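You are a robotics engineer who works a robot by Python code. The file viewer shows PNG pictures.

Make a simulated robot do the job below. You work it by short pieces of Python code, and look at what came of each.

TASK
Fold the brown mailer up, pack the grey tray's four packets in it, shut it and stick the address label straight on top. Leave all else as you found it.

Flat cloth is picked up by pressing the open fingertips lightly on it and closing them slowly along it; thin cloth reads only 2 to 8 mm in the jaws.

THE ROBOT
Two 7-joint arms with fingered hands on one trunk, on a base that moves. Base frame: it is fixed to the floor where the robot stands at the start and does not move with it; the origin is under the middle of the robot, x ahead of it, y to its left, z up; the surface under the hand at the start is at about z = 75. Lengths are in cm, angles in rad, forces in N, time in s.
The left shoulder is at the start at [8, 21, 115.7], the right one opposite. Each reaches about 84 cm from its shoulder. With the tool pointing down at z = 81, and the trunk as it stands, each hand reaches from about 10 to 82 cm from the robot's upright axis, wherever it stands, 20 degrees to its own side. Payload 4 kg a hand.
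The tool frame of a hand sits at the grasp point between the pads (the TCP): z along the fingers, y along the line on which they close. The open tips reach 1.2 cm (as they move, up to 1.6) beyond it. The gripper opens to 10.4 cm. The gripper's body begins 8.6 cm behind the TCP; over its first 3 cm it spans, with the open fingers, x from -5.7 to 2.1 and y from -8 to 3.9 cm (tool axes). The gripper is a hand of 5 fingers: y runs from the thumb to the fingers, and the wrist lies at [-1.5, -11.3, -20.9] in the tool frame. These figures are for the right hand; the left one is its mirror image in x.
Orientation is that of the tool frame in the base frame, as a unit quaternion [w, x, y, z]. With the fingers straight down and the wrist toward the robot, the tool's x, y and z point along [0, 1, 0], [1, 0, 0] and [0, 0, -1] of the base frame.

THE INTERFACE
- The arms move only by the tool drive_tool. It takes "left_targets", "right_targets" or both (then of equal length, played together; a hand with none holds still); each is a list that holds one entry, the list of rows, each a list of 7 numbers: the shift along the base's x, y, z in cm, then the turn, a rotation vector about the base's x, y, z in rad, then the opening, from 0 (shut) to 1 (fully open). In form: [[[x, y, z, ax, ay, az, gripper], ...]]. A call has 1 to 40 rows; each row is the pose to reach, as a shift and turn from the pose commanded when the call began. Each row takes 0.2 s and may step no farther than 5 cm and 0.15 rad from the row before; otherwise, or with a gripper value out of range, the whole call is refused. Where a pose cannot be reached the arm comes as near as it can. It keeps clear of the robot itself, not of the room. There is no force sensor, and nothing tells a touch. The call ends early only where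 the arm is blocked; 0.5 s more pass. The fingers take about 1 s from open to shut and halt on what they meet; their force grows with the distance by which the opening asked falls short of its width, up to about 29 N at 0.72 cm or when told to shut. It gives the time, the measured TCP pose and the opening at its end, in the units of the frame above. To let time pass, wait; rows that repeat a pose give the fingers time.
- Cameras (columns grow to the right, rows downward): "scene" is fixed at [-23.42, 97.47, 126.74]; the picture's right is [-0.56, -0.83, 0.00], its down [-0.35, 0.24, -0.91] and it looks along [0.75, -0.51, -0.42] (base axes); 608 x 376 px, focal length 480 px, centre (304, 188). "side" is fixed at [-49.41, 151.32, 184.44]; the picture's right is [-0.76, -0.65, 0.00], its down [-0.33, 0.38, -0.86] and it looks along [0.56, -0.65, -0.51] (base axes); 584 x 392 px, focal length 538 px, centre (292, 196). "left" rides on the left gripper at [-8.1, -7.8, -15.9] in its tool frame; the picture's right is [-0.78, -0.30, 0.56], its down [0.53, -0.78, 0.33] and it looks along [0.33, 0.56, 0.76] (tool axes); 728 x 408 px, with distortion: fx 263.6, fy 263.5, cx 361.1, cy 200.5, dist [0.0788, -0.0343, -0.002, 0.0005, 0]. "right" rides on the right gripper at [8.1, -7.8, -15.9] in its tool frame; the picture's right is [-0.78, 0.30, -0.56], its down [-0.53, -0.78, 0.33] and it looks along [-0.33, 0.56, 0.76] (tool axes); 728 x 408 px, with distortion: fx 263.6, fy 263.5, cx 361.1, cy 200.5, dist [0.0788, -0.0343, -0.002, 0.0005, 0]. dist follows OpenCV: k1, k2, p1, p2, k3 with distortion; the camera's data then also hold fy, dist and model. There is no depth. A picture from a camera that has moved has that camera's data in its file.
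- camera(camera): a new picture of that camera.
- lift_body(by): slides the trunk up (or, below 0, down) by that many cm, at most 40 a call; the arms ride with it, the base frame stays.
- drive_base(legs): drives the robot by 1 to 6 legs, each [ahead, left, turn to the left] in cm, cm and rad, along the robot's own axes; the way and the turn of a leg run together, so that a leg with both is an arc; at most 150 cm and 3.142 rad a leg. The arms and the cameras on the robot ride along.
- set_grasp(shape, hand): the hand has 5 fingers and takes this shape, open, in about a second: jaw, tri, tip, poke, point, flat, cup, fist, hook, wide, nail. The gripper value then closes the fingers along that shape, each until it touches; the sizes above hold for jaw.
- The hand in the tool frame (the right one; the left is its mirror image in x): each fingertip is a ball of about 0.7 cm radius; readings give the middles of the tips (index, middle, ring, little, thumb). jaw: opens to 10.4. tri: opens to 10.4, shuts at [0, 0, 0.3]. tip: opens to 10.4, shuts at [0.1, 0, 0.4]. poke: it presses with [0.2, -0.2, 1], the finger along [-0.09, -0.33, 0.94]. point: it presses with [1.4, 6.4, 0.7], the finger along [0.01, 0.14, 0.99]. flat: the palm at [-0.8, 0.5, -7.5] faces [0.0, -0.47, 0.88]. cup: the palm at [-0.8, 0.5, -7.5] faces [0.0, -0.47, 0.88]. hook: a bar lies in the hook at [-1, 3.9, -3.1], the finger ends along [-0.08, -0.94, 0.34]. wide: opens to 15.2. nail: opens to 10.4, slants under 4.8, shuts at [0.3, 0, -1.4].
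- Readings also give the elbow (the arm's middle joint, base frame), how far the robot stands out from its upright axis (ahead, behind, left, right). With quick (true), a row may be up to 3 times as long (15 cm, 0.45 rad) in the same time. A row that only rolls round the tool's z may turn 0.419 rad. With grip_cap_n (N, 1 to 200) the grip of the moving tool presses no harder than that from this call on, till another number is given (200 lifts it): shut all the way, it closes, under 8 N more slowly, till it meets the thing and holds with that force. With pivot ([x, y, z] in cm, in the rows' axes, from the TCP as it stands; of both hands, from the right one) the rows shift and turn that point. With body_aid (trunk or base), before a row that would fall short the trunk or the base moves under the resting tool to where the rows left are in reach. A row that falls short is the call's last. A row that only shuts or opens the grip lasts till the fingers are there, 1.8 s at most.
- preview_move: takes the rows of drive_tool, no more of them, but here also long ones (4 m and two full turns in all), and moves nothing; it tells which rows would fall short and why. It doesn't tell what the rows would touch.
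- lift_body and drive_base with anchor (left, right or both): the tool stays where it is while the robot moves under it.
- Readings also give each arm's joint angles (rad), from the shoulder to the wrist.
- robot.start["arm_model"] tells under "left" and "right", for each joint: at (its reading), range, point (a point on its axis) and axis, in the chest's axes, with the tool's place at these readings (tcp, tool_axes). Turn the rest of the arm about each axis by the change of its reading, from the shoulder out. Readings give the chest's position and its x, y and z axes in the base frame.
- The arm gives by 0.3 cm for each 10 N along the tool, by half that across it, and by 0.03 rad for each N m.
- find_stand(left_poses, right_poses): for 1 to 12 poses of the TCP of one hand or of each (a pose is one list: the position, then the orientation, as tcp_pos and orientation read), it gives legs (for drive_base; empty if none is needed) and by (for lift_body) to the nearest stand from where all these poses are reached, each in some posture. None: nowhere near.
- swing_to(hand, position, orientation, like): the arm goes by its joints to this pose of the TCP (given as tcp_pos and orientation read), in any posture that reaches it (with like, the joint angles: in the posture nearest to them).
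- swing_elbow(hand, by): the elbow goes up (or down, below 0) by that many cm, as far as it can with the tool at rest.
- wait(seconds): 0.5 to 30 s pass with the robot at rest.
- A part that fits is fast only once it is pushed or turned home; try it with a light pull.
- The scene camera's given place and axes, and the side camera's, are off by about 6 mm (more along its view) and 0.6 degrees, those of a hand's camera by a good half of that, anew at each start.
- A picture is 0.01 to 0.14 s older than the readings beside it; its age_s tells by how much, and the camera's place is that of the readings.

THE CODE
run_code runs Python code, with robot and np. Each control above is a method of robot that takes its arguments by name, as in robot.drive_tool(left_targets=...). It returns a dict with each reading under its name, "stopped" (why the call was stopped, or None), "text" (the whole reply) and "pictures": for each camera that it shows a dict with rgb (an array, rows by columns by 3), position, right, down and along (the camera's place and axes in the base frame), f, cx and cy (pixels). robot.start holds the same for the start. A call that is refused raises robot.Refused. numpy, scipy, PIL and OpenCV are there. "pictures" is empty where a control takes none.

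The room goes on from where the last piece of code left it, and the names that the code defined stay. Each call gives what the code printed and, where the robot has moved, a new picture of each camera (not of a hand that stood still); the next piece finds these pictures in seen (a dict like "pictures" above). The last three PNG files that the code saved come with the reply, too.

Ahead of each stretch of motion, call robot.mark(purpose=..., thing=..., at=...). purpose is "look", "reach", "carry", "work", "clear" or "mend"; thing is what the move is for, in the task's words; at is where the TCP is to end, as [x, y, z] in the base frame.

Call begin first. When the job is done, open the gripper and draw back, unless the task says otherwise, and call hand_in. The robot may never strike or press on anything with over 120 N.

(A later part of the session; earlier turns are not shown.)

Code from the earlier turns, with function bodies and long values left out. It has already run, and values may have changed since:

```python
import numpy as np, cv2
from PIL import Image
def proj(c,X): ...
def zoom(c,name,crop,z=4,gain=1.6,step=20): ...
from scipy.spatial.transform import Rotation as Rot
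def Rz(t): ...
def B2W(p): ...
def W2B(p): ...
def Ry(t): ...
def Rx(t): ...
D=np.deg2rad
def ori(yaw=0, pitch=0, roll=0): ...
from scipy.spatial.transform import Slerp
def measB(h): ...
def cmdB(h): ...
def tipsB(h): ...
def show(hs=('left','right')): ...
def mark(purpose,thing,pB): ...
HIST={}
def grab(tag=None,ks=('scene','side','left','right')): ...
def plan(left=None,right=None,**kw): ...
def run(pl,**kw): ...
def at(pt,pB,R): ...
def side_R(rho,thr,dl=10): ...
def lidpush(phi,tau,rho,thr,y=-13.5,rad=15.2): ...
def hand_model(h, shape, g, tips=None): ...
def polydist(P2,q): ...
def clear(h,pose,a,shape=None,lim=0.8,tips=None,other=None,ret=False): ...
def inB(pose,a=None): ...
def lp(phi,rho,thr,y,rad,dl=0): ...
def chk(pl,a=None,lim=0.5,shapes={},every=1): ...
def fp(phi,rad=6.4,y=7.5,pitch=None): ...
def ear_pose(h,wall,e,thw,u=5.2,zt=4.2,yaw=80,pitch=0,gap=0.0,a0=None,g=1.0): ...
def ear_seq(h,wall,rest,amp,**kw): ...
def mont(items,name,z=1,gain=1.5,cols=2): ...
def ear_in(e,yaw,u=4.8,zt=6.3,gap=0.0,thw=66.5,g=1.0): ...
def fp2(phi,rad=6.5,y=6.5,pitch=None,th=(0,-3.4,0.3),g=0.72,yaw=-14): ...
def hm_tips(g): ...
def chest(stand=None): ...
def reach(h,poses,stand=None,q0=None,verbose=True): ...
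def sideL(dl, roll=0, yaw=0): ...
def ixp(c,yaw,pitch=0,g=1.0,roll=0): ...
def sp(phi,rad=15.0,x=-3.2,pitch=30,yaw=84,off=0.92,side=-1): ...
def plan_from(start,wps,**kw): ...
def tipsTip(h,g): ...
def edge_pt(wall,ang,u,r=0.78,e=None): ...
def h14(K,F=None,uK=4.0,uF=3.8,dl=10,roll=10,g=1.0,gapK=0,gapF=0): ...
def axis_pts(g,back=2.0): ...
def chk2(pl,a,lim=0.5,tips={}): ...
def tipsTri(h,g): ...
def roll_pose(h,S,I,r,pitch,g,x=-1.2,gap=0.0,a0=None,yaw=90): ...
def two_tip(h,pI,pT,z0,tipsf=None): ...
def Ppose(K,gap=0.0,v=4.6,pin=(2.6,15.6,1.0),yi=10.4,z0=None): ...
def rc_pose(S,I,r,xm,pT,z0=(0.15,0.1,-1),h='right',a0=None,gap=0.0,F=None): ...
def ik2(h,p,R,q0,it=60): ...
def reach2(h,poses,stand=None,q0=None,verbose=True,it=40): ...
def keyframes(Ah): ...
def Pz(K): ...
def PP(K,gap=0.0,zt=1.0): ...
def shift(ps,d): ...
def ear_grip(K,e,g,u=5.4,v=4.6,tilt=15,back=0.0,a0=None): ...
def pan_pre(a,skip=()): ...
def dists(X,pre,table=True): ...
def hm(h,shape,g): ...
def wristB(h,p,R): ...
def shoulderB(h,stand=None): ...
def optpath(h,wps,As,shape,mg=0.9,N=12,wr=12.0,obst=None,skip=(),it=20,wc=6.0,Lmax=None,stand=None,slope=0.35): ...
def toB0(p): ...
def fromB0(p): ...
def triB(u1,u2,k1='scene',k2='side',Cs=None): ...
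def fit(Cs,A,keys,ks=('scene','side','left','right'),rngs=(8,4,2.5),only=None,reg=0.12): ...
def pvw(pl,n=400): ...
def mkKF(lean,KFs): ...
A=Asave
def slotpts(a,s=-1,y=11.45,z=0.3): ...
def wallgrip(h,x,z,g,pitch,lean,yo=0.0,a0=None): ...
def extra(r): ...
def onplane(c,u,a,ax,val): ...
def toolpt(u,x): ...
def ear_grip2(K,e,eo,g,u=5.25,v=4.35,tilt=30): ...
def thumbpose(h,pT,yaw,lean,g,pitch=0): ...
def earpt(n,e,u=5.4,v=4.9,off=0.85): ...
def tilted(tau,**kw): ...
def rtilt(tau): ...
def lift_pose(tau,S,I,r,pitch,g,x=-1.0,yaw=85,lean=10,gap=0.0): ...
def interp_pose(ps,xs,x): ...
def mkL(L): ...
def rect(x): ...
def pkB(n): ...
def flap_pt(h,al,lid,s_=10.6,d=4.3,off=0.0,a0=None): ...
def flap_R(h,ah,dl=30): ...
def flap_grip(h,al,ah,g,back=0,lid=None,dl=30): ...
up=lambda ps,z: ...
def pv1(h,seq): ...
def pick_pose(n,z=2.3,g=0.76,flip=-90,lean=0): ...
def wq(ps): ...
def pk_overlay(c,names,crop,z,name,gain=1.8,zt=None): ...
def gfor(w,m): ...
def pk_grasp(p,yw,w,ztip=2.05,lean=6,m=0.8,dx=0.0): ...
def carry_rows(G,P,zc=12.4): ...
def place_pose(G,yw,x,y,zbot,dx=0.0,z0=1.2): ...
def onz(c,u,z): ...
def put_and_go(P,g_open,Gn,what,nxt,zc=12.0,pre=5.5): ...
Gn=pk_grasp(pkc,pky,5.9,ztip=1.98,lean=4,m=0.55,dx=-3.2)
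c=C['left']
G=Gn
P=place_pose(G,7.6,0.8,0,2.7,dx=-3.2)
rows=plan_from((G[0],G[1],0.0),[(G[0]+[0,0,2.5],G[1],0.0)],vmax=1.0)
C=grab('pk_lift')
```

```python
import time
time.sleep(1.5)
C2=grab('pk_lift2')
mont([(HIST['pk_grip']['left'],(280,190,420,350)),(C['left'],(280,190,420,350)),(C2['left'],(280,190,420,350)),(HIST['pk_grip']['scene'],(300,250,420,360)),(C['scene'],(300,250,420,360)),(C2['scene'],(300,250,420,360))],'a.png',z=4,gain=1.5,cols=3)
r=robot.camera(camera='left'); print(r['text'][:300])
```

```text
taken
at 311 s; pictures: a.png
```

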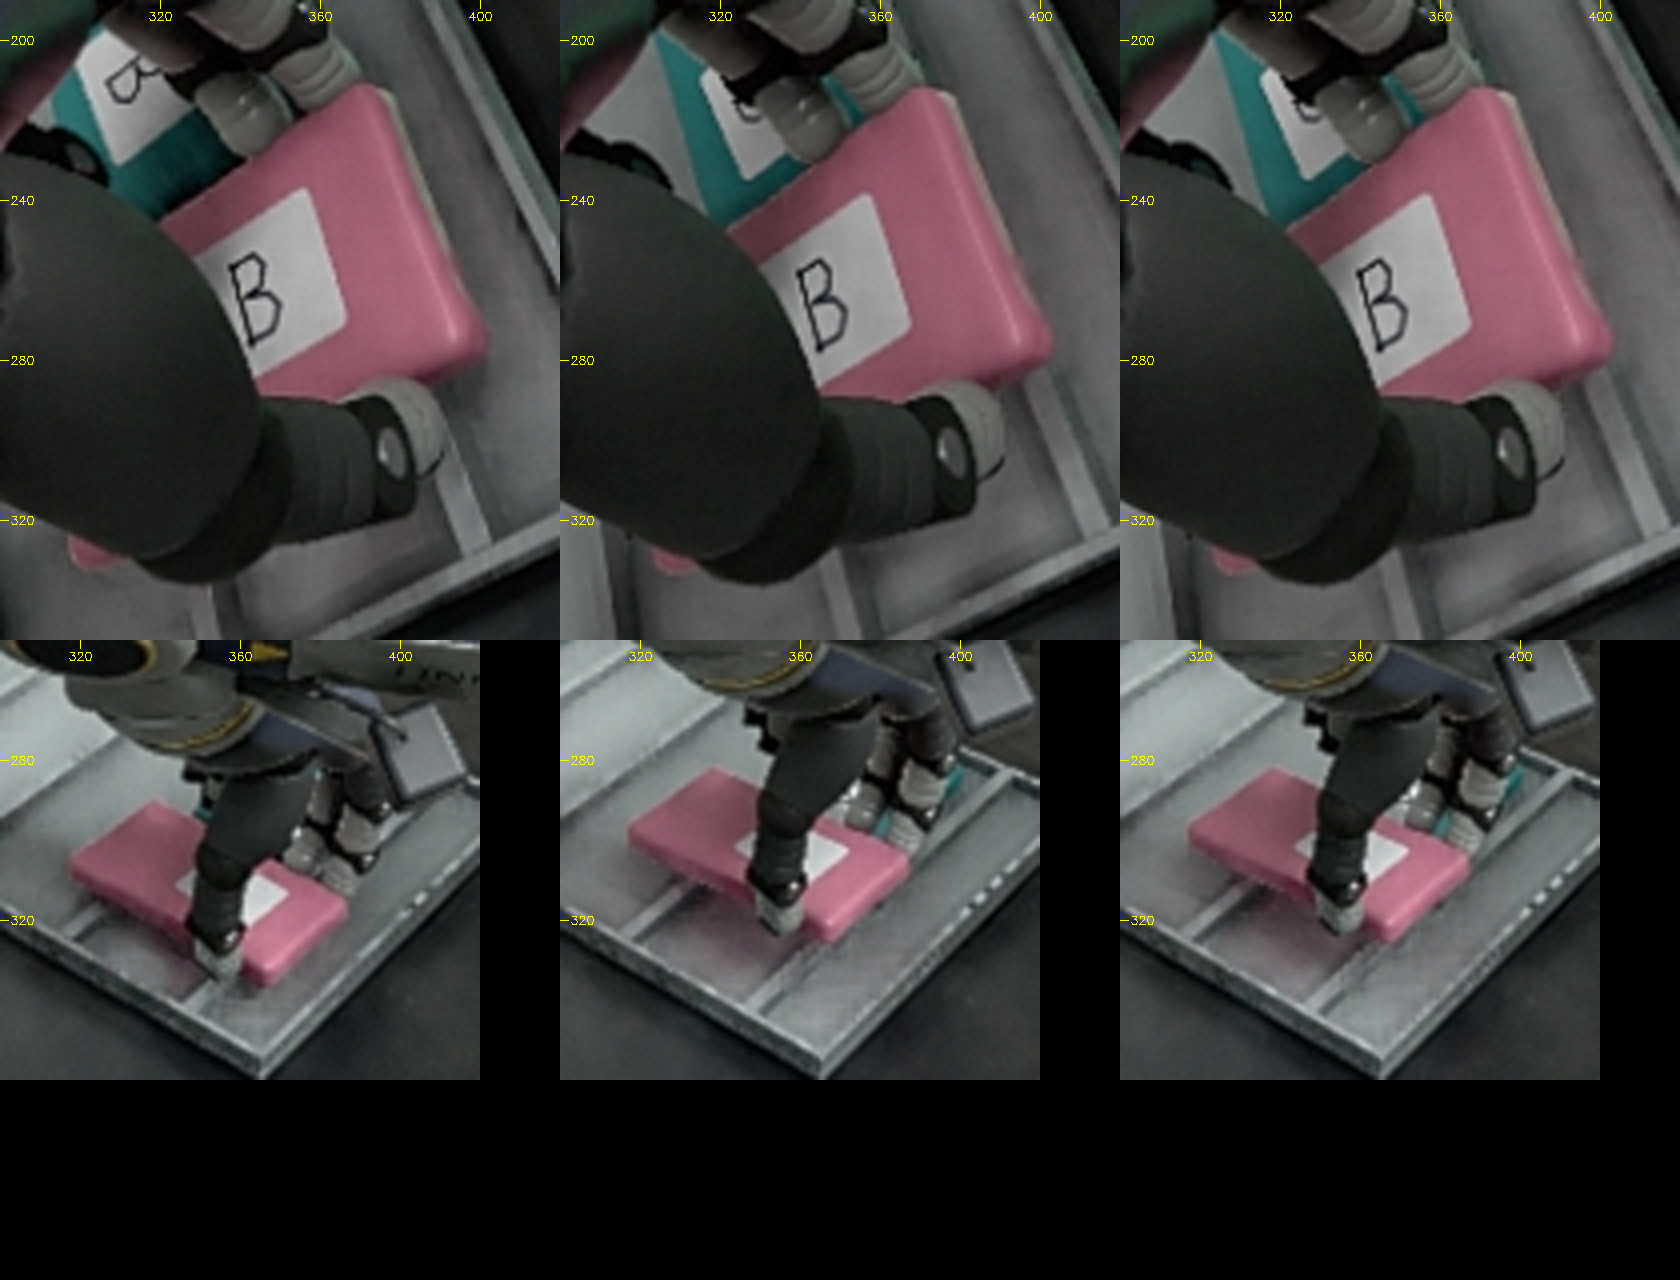

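```python
Rm=lambda t:Slerp([0,1],Rot.from_matrix([G[1],P[1]]))(t).as_matrix()
zc=12.8
w=[(G[0]*0.92+P[0]*0.08+[0,0,6.0],Rm(0.1),0.0),(np.r_[(G[0]*0.5+P[0]*0.5)[:2]-[1.0,0],zc],Rm(0.6),0.0),(np.r_[P[0][0]-0.3,P[0][1]+9,zc+0.3],Rm(0.95),0.0),(np.r_[P[0][:2]+[0,1.0],zc-0.5],P[1],0.0),(np.r_[P[0][:2],zc-4.0],P[1],0.0)]
rows=plan_from(cmdB('left'),w,vmax=3.2,wmax=0.13)
print(P[0],len(rows))
chk2({'left':rows+[P]},A,0.7,{'left':tipsTri})
if pvw({'left':rows+[P]},100):
    r=run({'left':rows}); show(('left',))
    C=grab('pk_over')
    mont([(C['left'],(120,60,560,400)),(C['scene'],(330,40,560,230))],'a.png',z=2.2,gain=1.6)
```

```text
[-2.42580990e+00  5.17057455e-20  3.84909870e+00] 20
every row is in reach
left fingertips at the last pose, as now bent (base frame): [[47.0, 4.9, 78.5]
left tri tcpB [-2.38  0.16  8.9 ] err [0.05 0.16 0.1 ] rot err [-0.001 -0.002 -0.   ] w 4.69
   tips tool [[-0.9, 3.25, 0.41], [0.9, 3.15, 0.22], [2.53, -0.4, -6.69], [3.67, -0.61, -7.12], [0.09, -3.2, 0.38]]
   tips B [[-3.24, -3.09, 8.43], [-1.46, -2.99, 8.75], [-0.33, 0.57, 15.75], [0.77, 0.78, 16.27], [-2.26, 3.36, 8.52]]
   q [0.347, 0.993, -1.319, 1.552, 1.314, -1.21, -0.689] elbowB [-18.6  35.9  22.7]
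base [-44.9   1. ] 0.132 chest z 114.68 t 316.2
at 316 s; pictures: scene, left, side, a.png
```

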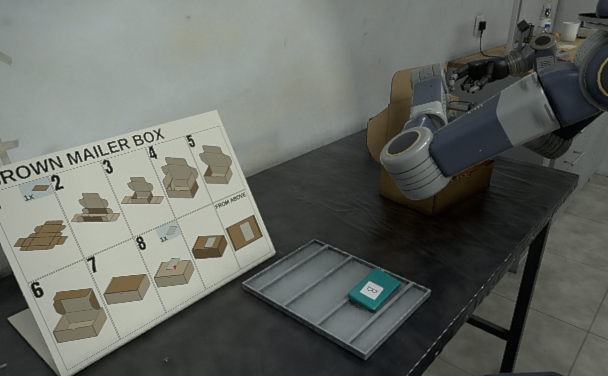

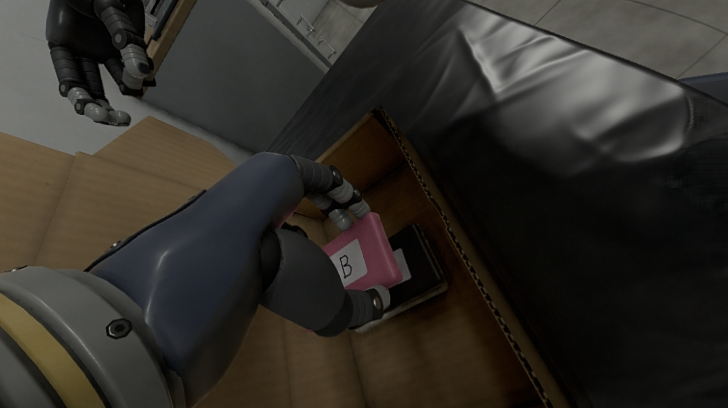

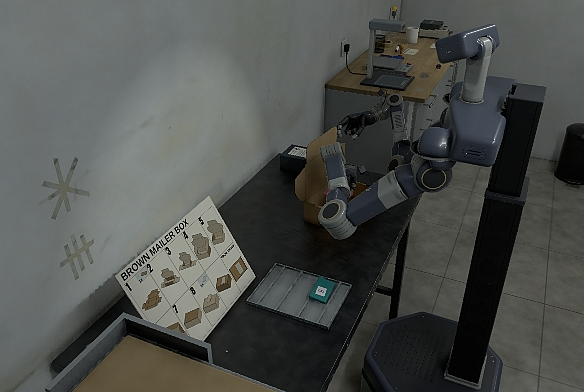

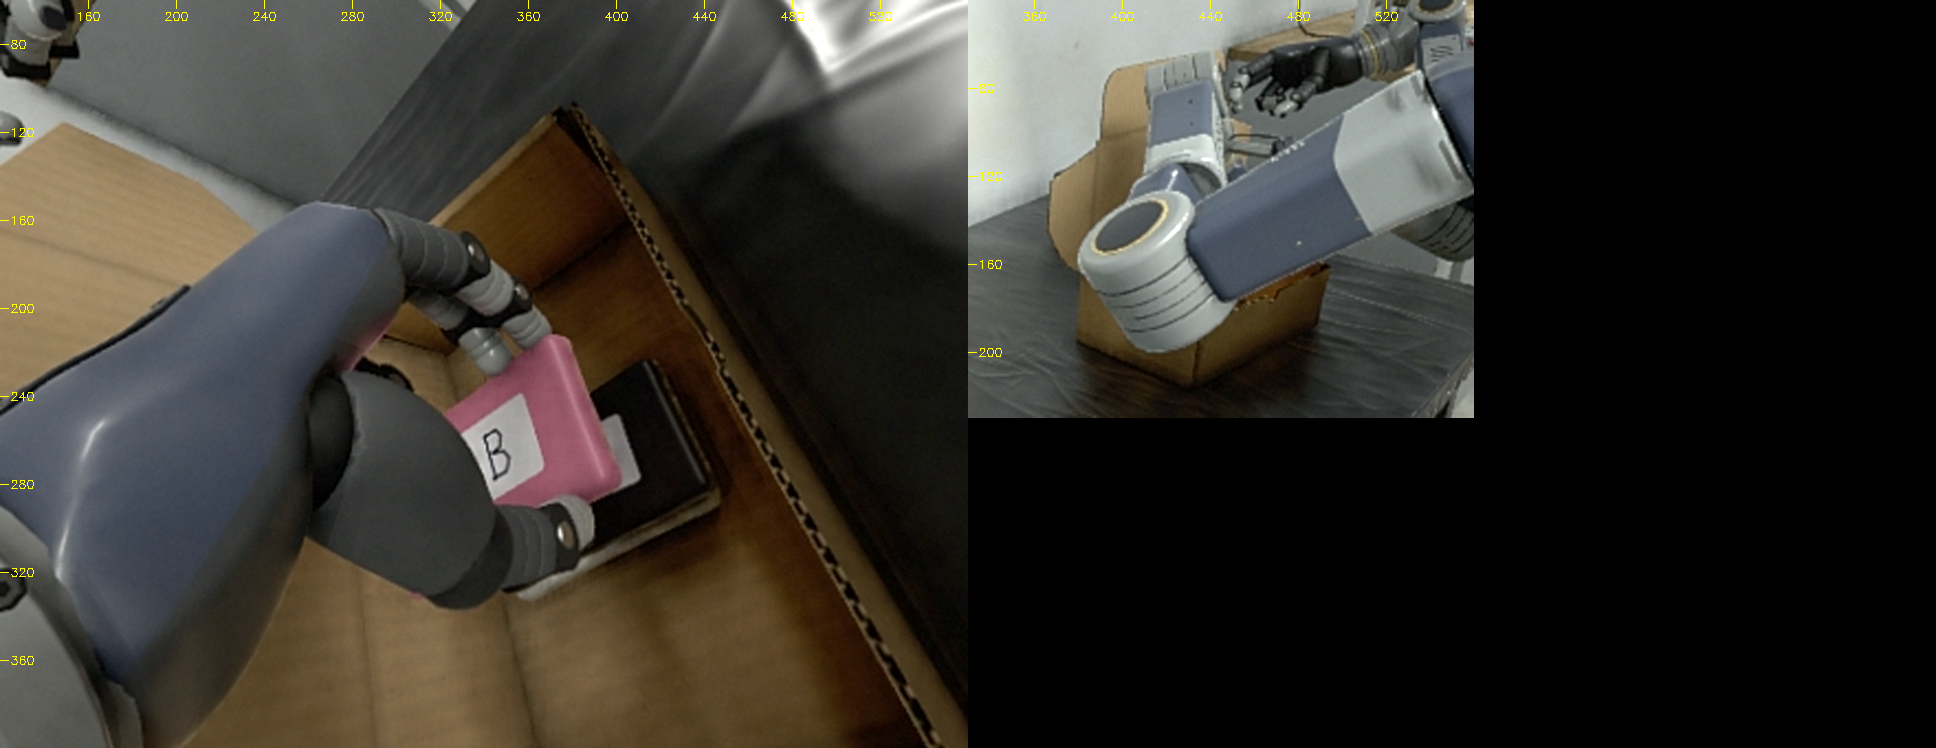

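```python
print([k for k in HIST][-14:])
ims=[(C['scene'],(335,255,415,325)),(C['side'],(295,265,350,315))]
a=zoom(C['scene'],None,(335,255,415,325),10,1.5,10); b=zoom(HIST['now']['left'],None,(305,150,405,275),7,1.7,10)
M=np.zeros((max(a.shape[0],b.shape[0]),a.shape[1]+b.shape[1],3),np.uint8); M[:a.shape[0],:a.shape[1]]=a; M[:b.shape[0],a.shape[1]:]=b
Image.fromarray(M).save('a.png')
ks=[k for k in HIST if 'left' in HIST[k]][-12:]
its=[]
for k in ks:
    c=HIST[k]['left']; uv=proj(c,B2W(np.array([[-18,43.1,2.0]])))[0]
    if 30<uv[0]<700 and 20<uv[1]<390:
        x0=int(np.clip(uv[0]-60,0,608)); y0=int(np.clip(uv[1]-60,0,288)); its.append((c,(x0,y0,x0+120,y0+120))); print(k,x0,y0,np.round(W2B(c['position']),1))
mont(its,'b.png',z=3.5,gain=1.7,cols=4)
```

```text
['lroll4', 'lroll5', 'moved', 'boxfree', 'gw', 'cw', 'preb', 'cb', 'prep', 'now', 'pk_grip', 'pk_lift', 'pk_lift2', 'pk_over']
boxfree 591 288 [-18.5  39.3  27.8]
gw 495 90 [-16.4  50.2  17.5]
preb 419 40 [-17.4  60.2  23.1]
prep 284 148 [-33.   57.4  22.6]
now 284 148 [-33.   57.4  22.6]
pk_grip 253 137 [-33.2  57.3  18. ]
pk_lift 268 142 [-33.2  57.5  20.3]
pk_lift2 268 142 [-33.2  57.5  20.3]
at 316 s; pictures: a.png, b.png
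```

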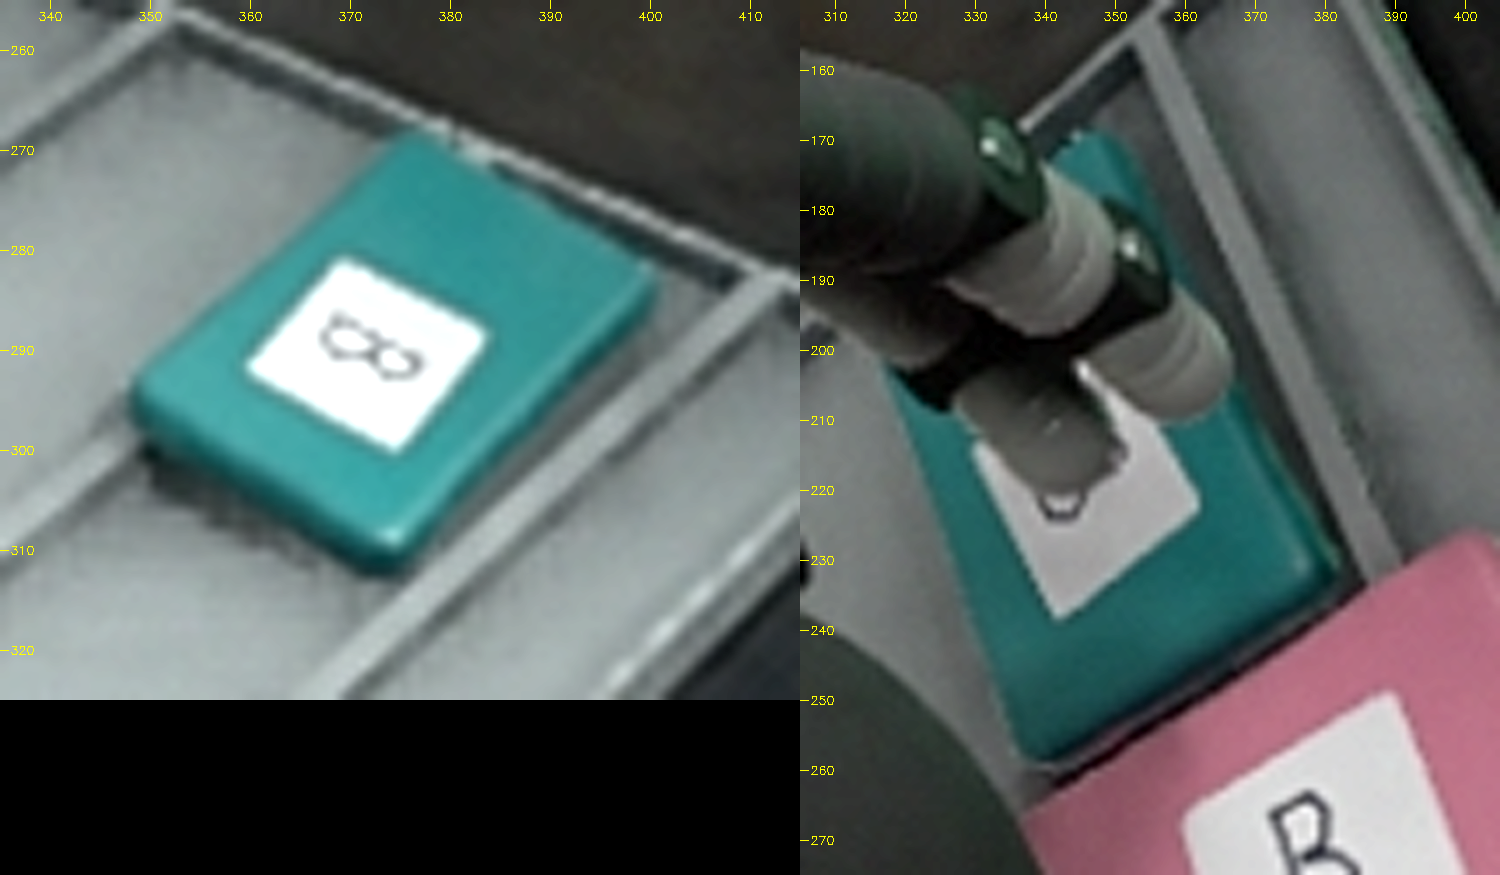

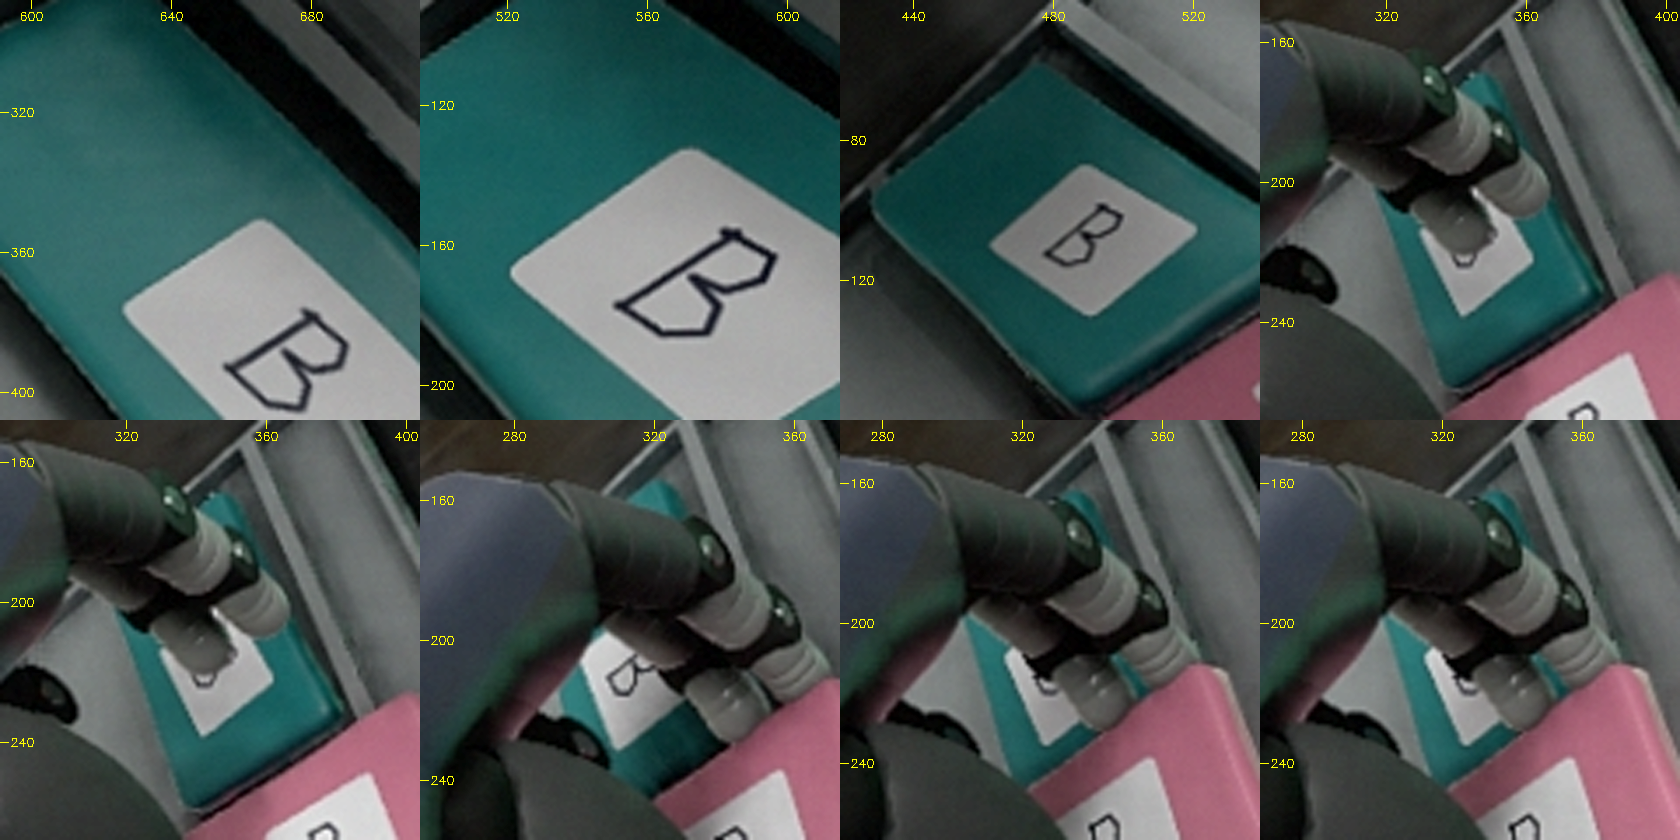

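```python
from scipy.optimize import least_squares
def tealmask(c):
    im=cv2.GaussianBlur(c['rgb'].astype(np.float32),(0,0),0.6)
    r_,g_,b_=im[...,0],im[...,1],im[...,2]
    return ((g_-r_)/(g_+r_+6)>0.2)&((b_-r_)/(b_+r_+6)>0.15)&(g_>18)
def rbox(p,r=0.35,T=1.2):
    x,y,z,yw,tl,L,W=p[:7]
    sp=np.array([[np.cos(a)*np.cos(e),np.sin(a)*np.cos(e),np.sin(e)] for a in np.linspace(0,2*np.pi,16,endpoint=False) for e in np.linspace(-1.4,1.4,7)])*r
    cs=np.array([[sx*(W/2-r),sy*(L/2-r),sz*(T/2-r)] for sx in(-1,1) for sy in(-1,1) for sz in(-1,1)])
    pts=(cs[:,None]+sp[None]).reshape(-1,3)
    return pts@(Rz(D(yw))@Ry(D(-tl))).T+[x,y,z]
views=[HIST['gw']['left'],HIST['preb']['left'],HIST['now']['left'],HIST['pk_over']['scene'],HIST['pk_over']['side']]
p0=[-18.0,43.1,1.5,11,11,9.6,5.6]
hulls=[]
for c in views:
    uv=proj(c,B2W(rbox(p0))); h=cv2.convexHull(uv.astype(np.float32))[:,0]
    roi=np.zeros(c['rgb'].shape[:2],np.uint8); cv2.fillConvexPoly(roi,h.astype(np.int32),1); roi=cv2.dilate(roi,np.ones((25,25),np.uint8))
    m=(tealmask(c)&(roi>0)).astype(np.uint8)
    m=cv2.morphologyEx(m,cv2.MORPH_OPEN,np.ones((2,2),np.uint8))
    n,lab,st,_=cv2.connectedComponentsWithStats(m); keep=[i for i in range(1,n) if st[i,4]>30]
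    m=np.isin(lab,keep).astype(np.uint8)
    hulls.append(m)
its=[]
out=[]
for c,m in zip(views,hulls):
    ys,xs=np.nonzero(m); x0,x1,y0,y1=max(xs.min()-15,0),xs.max()+15,max(ys.min()-15,0),ys.max()+15
    z=400/max(x1-x0,y1-y0); im=zoom(c,None,(x0,y0,min(x1,m.shape[1]),min(y1,m.shape[0])),z,1.8,40)
    cs,_=cv2.findContours(m,cv2.RETR_EXTERNAL,cv2.CHAIN_APPROX_NONE)
    for k in cs: cv2.polylines(im,[np.round((k[:,0]+0.5-[x0,y0])*z).astype(np.int32)],True,(255,255,0),1)
    uv=proj(c,B2W(rbox(p0))); h=cv2.convexHull(uv.astype(np.float32))[:,0]
    cv2.polylines(im,[np.round((h-[x0,y0])*z).astype(np.int32)],True,(255,60,60),1,cv2.LINE_AA)
    M=np.zeros((420,420,3),np.uint8); M[:im.shape[0],:im.shape[1]]=im[:420,:420]; out.append(M)
Image.fromarray(np.vstack([np.hstack(out[:3]),np.hstack(out[3:]+[out[0]*0])])).save('a.png')
```

```text
at 316 s; pictures: a.png
```

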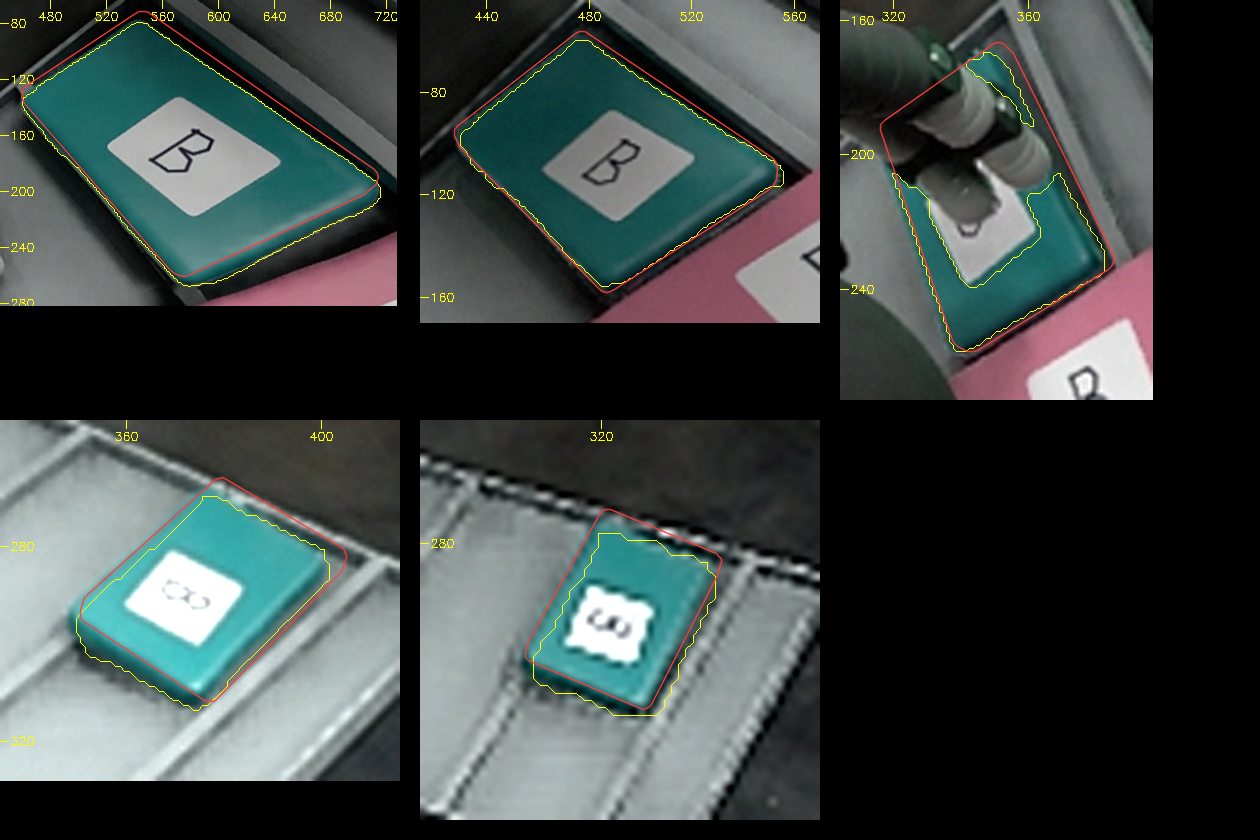

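```python
def sdist(poly,pts):
    return np.array([cv2.pointPolygonTest(poly,(float(u),float(v)),True) for u,v in pts])
cont=[]
for i,(c,m) in enumerate(zip(views[:4],hulls[:4])):
    ys,xs=np.nonzero(m); h=cv2.convexHull(np.c_[xs,ys].astype(np.float32))
    cs,_=cv2.findContours(m,cv2.RETR_EXTERNAL,cv2.CHAIN_APPROX_NONE); k=np.vstack([q[:,0] for q in cs]).astype(float)
    k=k[sdist(h,k)<1.2]
    if i==2: k=k[(k[:,1]>212)|((k[:,1]<176)&(k[:,0]>345))]
    cont.append(k[::2]+0.5)
def res(p):
    out=[]
    for i,(c,k) in enumerate(zip(views,cont)):
        off=np.r_[p[7+2*i:9+2*i],0]
        uv=proj(c,B2W(rbox(p)+off)); h=cv2.convexHull(uv.astype(np.float32))
        sc=np.linalg.norm(W2B(c['position'])-p[:3])/c['f']
        out.append((sdist(h,k)-0.4)*sc/np.sqrt(len(k))*10); out.append(off[:2]*0.5)
    out.append([(p[2]-1.5)*5]); return np.concatenate(out)
s=least_squares(res,np.r_[p0,np.zeros(8)],diff_step=None,x_scale=1,jac=lambda p:np.array([(res(p+0.02*e)-res(p-0.02*e))/0.04 for e in np.eye(len(p))]).T,max_nfev=20)
print(np.round(s.x,2),s.cost)
TE=s.x.copy()
def teal_grasp(cx,cy,yw,lean=9,dx=1.25,zmid=1.98):
    R=Rz(D(yw))@Ry(D(-lean))@ori(-90)@Rx(D(-1.0)); c_=np.array([cx,cy,zmid])+Rz(D(yw))@[dx,0,0]
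    return (at([0,0,0.25],c_,R),R,1.0)
Gt=teal_grasp(TE[0]+TE[11],TE[1]+TE[12],TE[3])
for t in tipsTri('left',1.0): print(np.round(Gt[0]+Gt[1]@t,2))
```

```text
[-1.798e+01  4.357e+01  1.520e+00  1.203e+01  1.035e+01  9.570e+00
  5.450e+00  1.100e-01 -1.000e-02  0.000e+00 -2.700e-01  2.300e-01
 -4.400e-01 -3.000e-01  4.700e-01] 1.8903422420490905
[-16.13  37.5    1.93]
[-14.48  37.85   2.2 ]
[-15.23  44.54   8.02]
[-14.22  44.84   8.89]
[-17.75  49.11   1.94]
at 316 s; pictures: none, as the robot has not moved
```

```python
Gt=teal_grasp(-17.8,43.25,12.0)
P2=shift(P,[0,0,0.15])
put_and_go(P2,0.70,Gt,'pink packet','teal packet',zc=12.0,pre=4.0)
C=grab('pret')
mont([(C['left'],(160,80,560,400)),(C['scene'],(330,40,560,230))],'a.png',z=2.5,gain=1.6)
```

```text
left tri tcpB [-2.45  0.02  4.14] err [-0.02  0.02  0.14] rot err [-0.001 -0.    -0.   ] w 7.38
   tips tool [[-0.93, 4.26, 0.37], [0.98, 4.37, 0.39], [2.5, -0.69, -5.74], [3.65, -0.86, -6.37], [0.04, -4.45, 0.26]]
   tips B [[-3.35, -4.24, 3.71], [-1.44, -4.35, 3.82], [-0.35, 0.71, 10.04], [0.75, 0.88, 10.75], [-2.39, 4.47, 3.88]]
   q [0.361, 0.915, -1.386, 1.489, 1.274, -1.126, -0.768] elbowB [-20.   35.7  21.3]
base [-44.9   1. ] 0.132 chest z 114.73 t 318.3
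every row is in reach
left fingertips at the last pose, as n
left tri tcpB [-16.46  43.39   6.31] err [ 0.16 -0.12  0.08] rot err [ 0.    -0.004  0.002] w 10.17
   tips tool [[-0.89, 5.82, 0.28], [0.72, 5.9, 0.39], [2.5, -0.71, -5.63], [3.67, -0.79, -6.14], [-0.01, -6.01, 0.23]]
   tips B [[-16.07, 37.52, 6.0], [-14.48, 37.78, 6.15], [-15.1, 44.51, 12.25], [-14.07, 44.83, 12.94], [-17.68, 49.27, 5.97]]
   q [1.738, 0.894, -1.37, 1.604, 1.574, -1.698, -1.71] elbowB [-48.2  44.5  20.5]
base [-44.9   1. ] 0.132 chest z 114.78 t 322.4
at 322 s; pictures: scene, left, side, a.png
```

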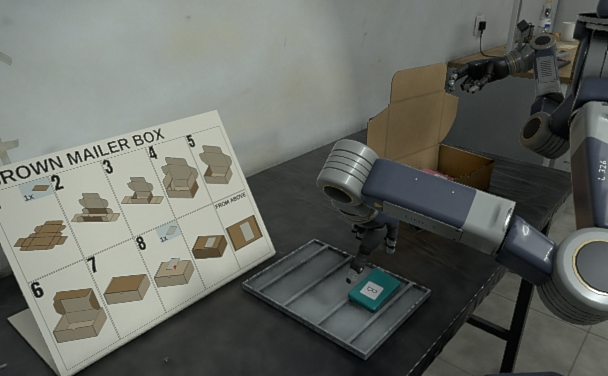

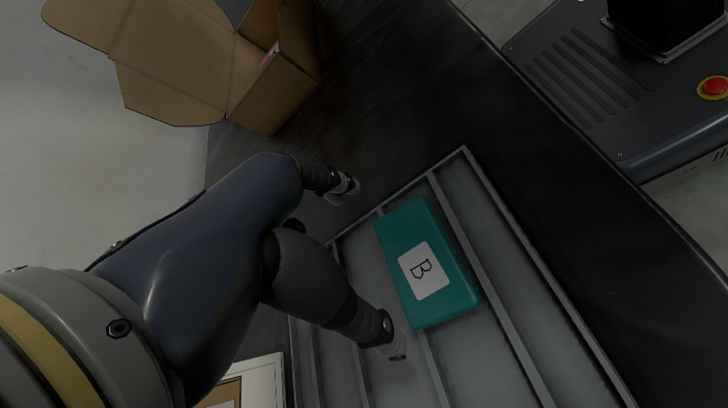

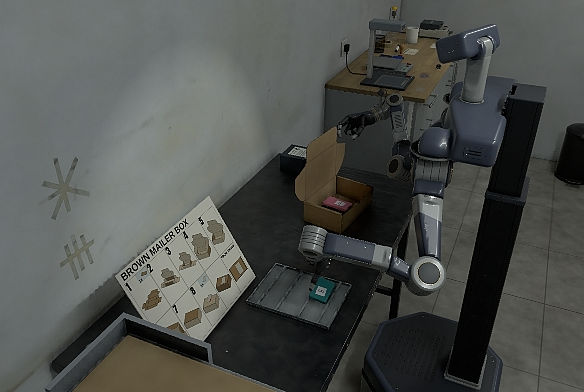

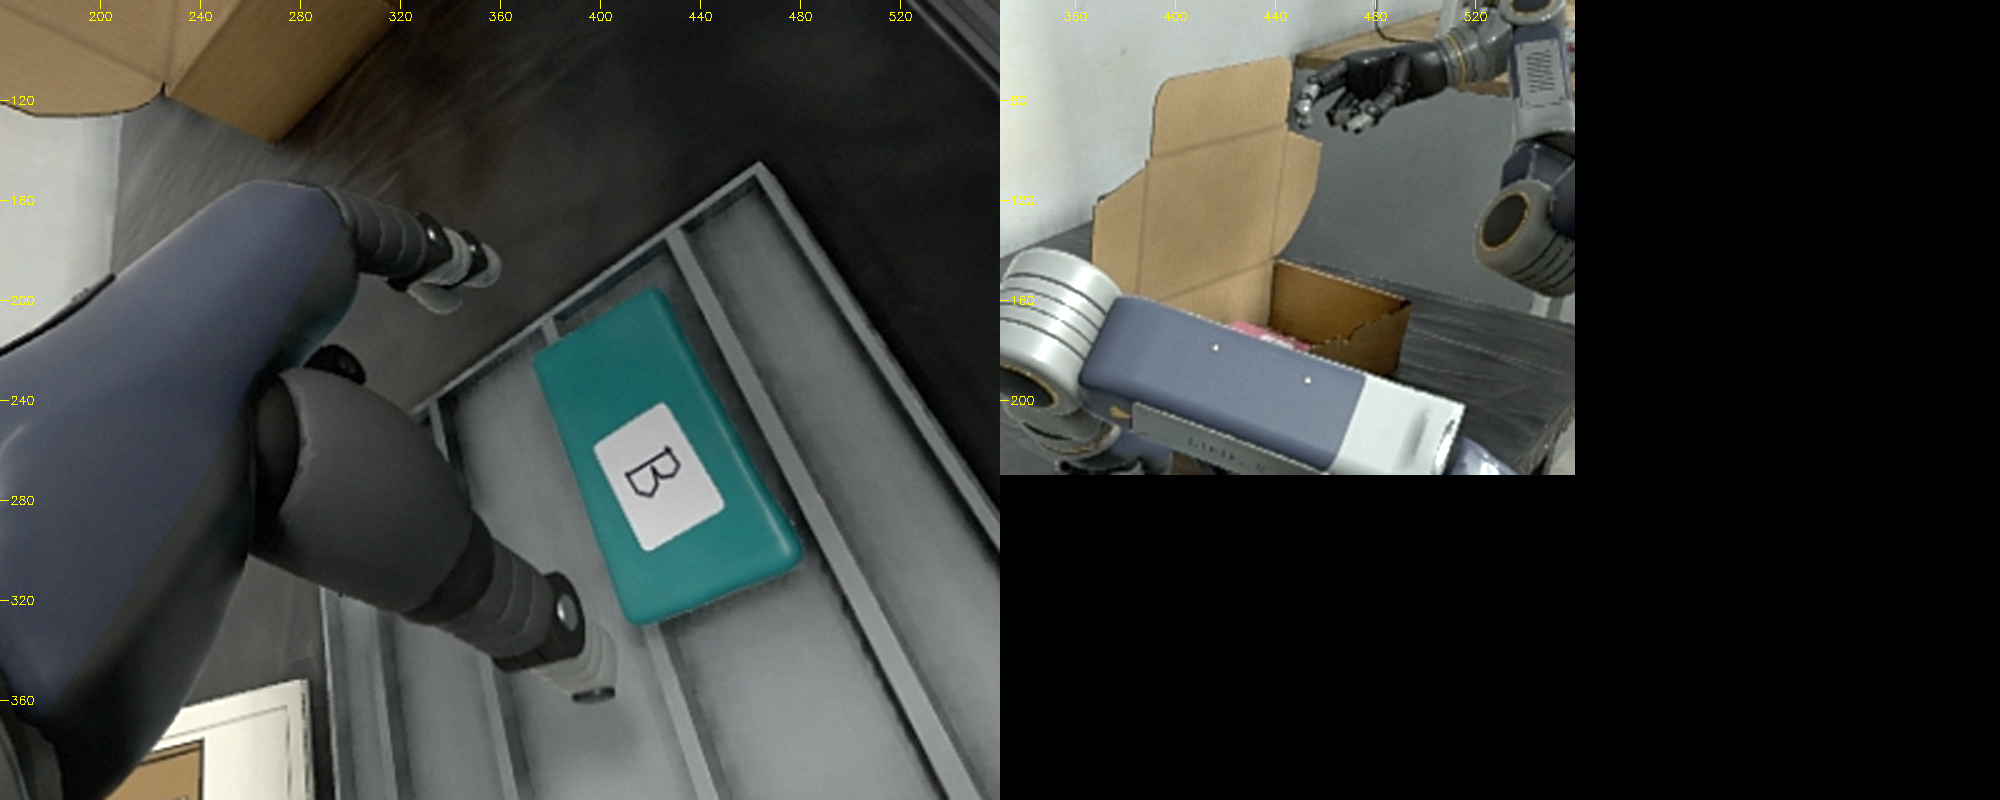

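```python
c=C['left']
def tealcont(c,p):
    uv=proj(c,B2W(rbox(p))); h=cv2.convexHull(uv.astype(np.float32))[:,0]
    roi=np.zeros(c['rgb'].shape[:2],np.uint8); cv2.fillConvexPoly(roi,h.astype(np.int32),1); roi=cv2.dilate(roi,np.ones((25,25),np.uint8))
    m=(tealmask(c)&(roi>0)).astype(np.uint8); m=cv2.morphologyEx(m,cv2.MORPH_OPEN,np.ones((2,2),np.uint8))
    cs,_=cv2.findContours(m,cv2.RETR_EXTERNAL,cv2.CHAIN_APPROX_NONE); k=max(cs,key=len)[:,0].astype(float)
    return k[::2]+0.5
k=tealcont(c,TE)
def res1(q):
    p=TE[:7].copy(); p[[0,1,3,5,6]]=q
    uv=proj(c,B2W(rbox(p))); h=cv2.convexHull(uv.astype(np.float32)); return sdist(h,k)-0.4
q0=TE[[0,1,3,5,6]]
s=least_squares(res1,q0,jac=lambda p:np.array([(res1(p+0.02*e)-res1(p-0.02*e))/0.04 for e in np.eye(len(p))]).T,max_nfev=20); print(np.round(s.x,2),np.std(s.fun))
p=TE[:7].copy(); p[[0,1,3,5,6]]=s.x
crop=(310,160,500,380); z=4.5
im=zoom(c,None,crop,z,1.7,10)
h=cv2.convexHull(proj(c,B2W(rbox(p))).astype(np.float32))[:,0]; cv2.polylines(im,[np.round((h-crop[:2])*z).astype(np.int32)],True,(255,60,60),1,cv2.LINE_AA)
for t in tipsB('left')[[0,1,4]]:
  for dz,col in((0,(0,255,255)),(-4,(255,255,0))):
    tt=t+[0,0,dz]; uv=proj(c,B2W(tt[None]))[0]; d=(B2W(tt)-c['position'])@np.array(c['along'])
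    cv2.circle(im,tuple(np.round((uv-crop[:2])*z).astype(int)),int(0.7*c['f']/d*z),col,1,cv2.LINE_AA)
Image.fromarray(im).save('a.png')
```

```text
[-18.05  43.77  10.98   9.52   5.36] 0.4970732898227255
at 322 s; pictures: a.png
```

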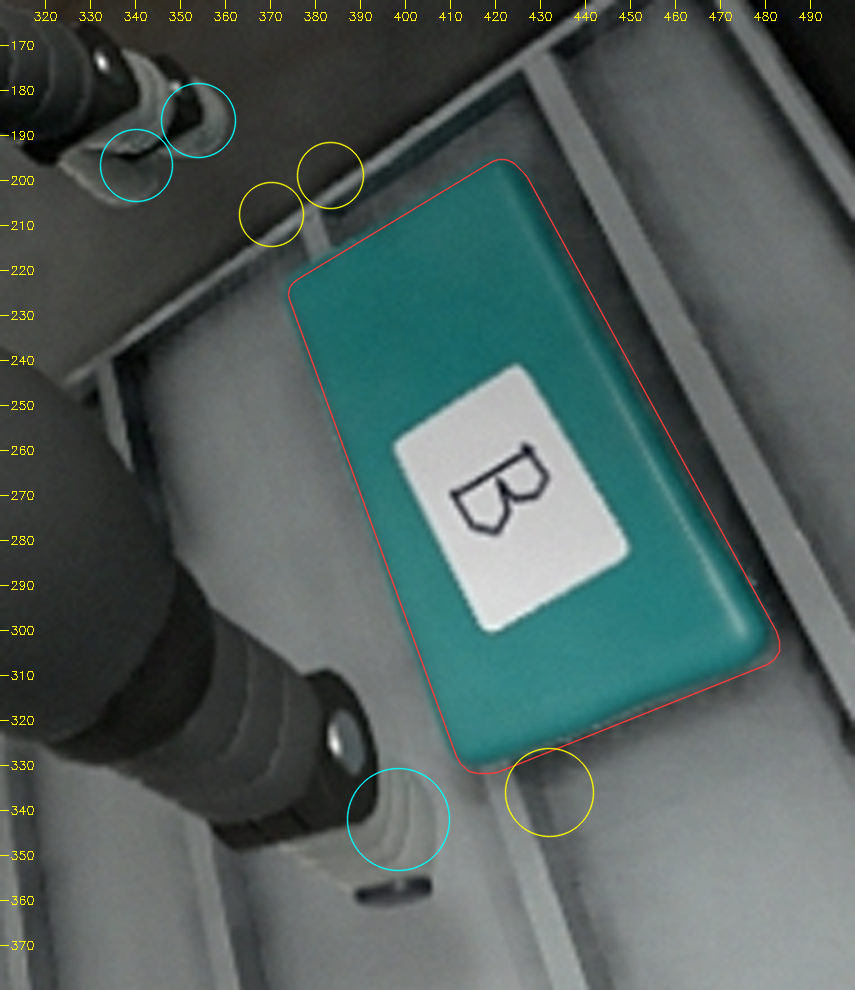

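```python
Gt=teal_grasp(-18.2,43.6,11.3,dx=1.2,zmid=1.9)
mark('reach','teal packet',Gt[0])
rows=plan_from(cmdB('left'),[shift(Gt,[0,0,2.0]),Gt],vmax=1.5)
rows.append((Gt[0],Gt[1],0.0))
r=run({'left':rows},grip_cap_n=16); show(('left',))
C=grab('te_grip')
mont([(C['left'],(260,120,520,400)),(C['scene'],(290,200,460,376))],'a.png',z=3,gain=1.5)
```

```text
left tri tcpB [-16.97  43.97   2.26] err [0.09 0.13 0.11] rot err [ 0.001 -0.002 -0.004] w 9.04
   tips tool [[-0.89, 5.22, 0.4], [0.89, 5.31, 0.38], [2.5, -0.71, -5.63], [3.67, -0.79, -6.14], [-0.07, -5.44, 0.29]]
   tips B [[-16.78, 38.68, 1.81], [-15.04, 38.93, 2.11], [-15.58, 45.06, 8.2], [-14.54, 45.35, 8.89], [-18.02, 49.3, 1.87]]
   q [1.758, 0.834, -1.422, 1.52, 1.506, -1.669, -1.827] elbowB [-48.6  43.1  19.3]
base [-44.9   1. ] 0.132 chest z 114.78 t 324.3
at 324 s; pictures: scene, left, side, a.png
```

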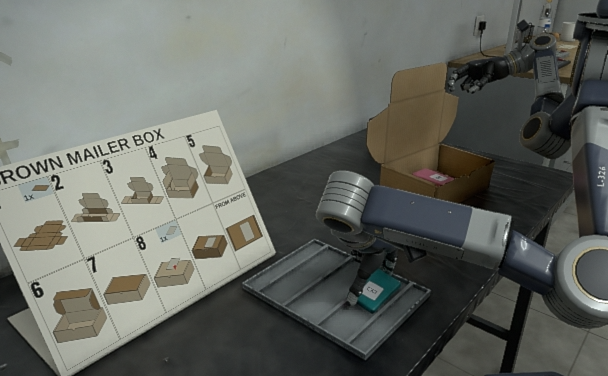

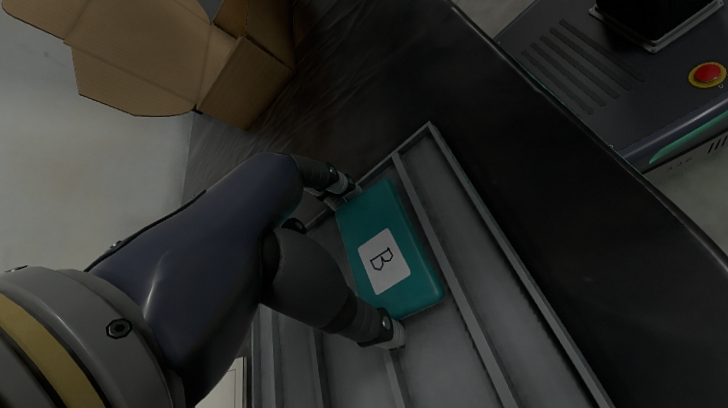

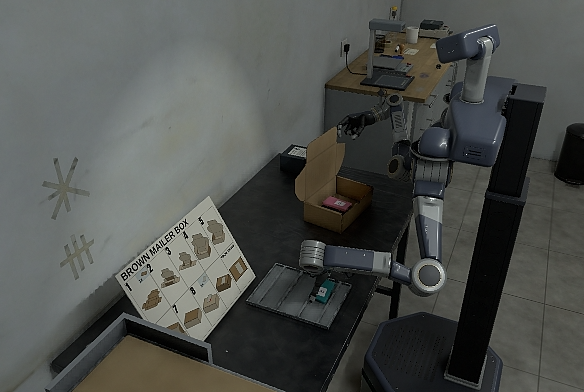

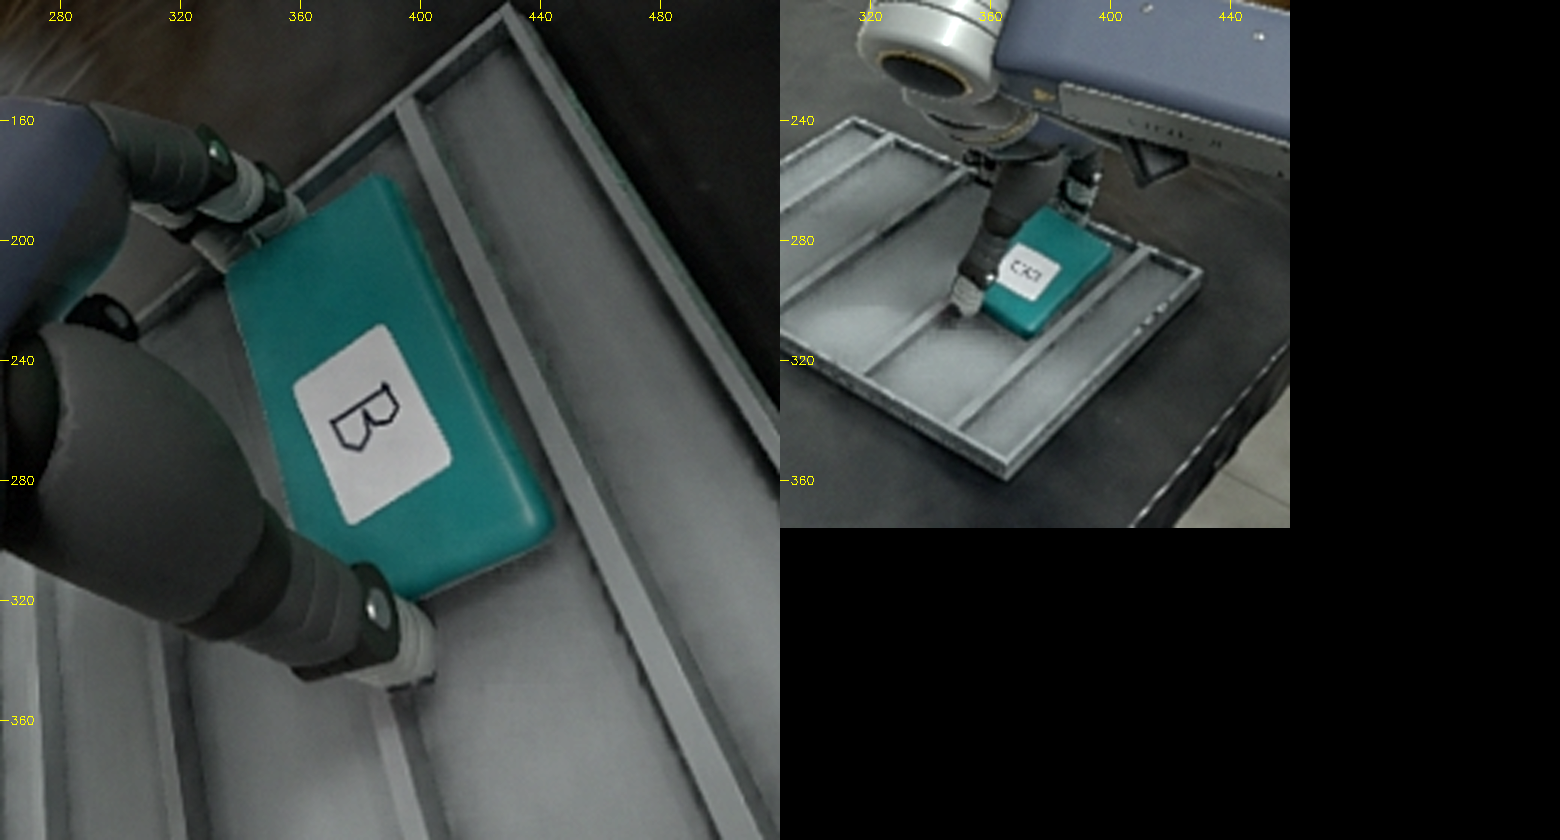

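```python
pm,Rmeas=measB('left')
te_tool=Rmeas.T@(np.array([-18.2,43.85,1.52])-pm); print(te_tool)
Rp=Ry(D(-2))@ori(-90)@Rx(D(-1.0))
Pt=(np.array([-1.15,0,4.55])-Rp@te_tool,Rp,0.0); print(Pt[0])
G=(Gt[0],Gt[1],0.0)
Rm=lambda t:Slerp([0,1],Rot.from_matrix([G[1],Pt[1]]))(t).as_matrix()
zc=12.4
w=[(G[0]+[0,0,2.0],G[1],0.0),(G[0]*0.92+Pt[0]*0.08+[0,0,6.0],Rm(0.1),0.0),(np.r_[(G[0]*0.5+Pt[0]*0.5)[:2]-[2.0,0],zc],Rm(0.5),0.0),(np.r_[Pt[0][0]-1.0,Pt[0][1]+9,zc+0.3],Rm(0.8),0.0),(np.r_[Pt[0][:2]+[-0.2,1.0],zc-0.3],Pt[1],0.0),(np.r_[Pt[0][:2],zc-3.5],Pt[1],0.0)]
rows=plan(left=w,vmax=3.3,wmax=0.13)['left']
print(len(rows))
chk2({'left':rows+[Pt]},A,1.2,{'left':lambda h,g:tipsTri(h,0.9)})
if pvw({'left':rows+[Pt]},100):
    mark('carry','teal packet',Pt[0])
    r=run({'left':rows}); show(('left',))
    C=grab('te_over')
    mont([(C['left'],(120,60,560,400)),(C['side'],(270,100,400,250))],'a.png',z=2.5,gain=1.6)
```

```text
[-1.33336541 -0.1325407   0.5326571 ]
[ 0.1638858  -0.12322437  5.13109707]
18
every row is in reach
left fingertips at the last pose, as now bent (base frame): [[49.8, 3.2, 79.9]
left tri tcpB [0.21 0.1  9.03] err [0.05 0.22 0.13] rot err [ 0.005 -0.002  0.006] w 8.88
   tips tool [[-0.87, 5.17, 0.42], [0.76, 5.14, 0.38], [2.56, -0.49, -6.49], [3.67, -0.56, -7.01], [-0.07, -5.14, 0.32]]
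   tips B [[-0.62, -5.08, 8.64], [1.01, -5.04, 8.74], [2.52, 0.68, 15.6], [3.61, 0.77, 16.16], [0.12, 5.23, 8.64]]
   q [0.288, 1.035, -1.276, 1.414, 1.396, -1.215, -0.759] elbowB [-17.3  34.6  23.6]
base [-44.9   1. ] 0.132 chest z 114.62 t 329.1
at 329 s; pictures: scene, left, side
```

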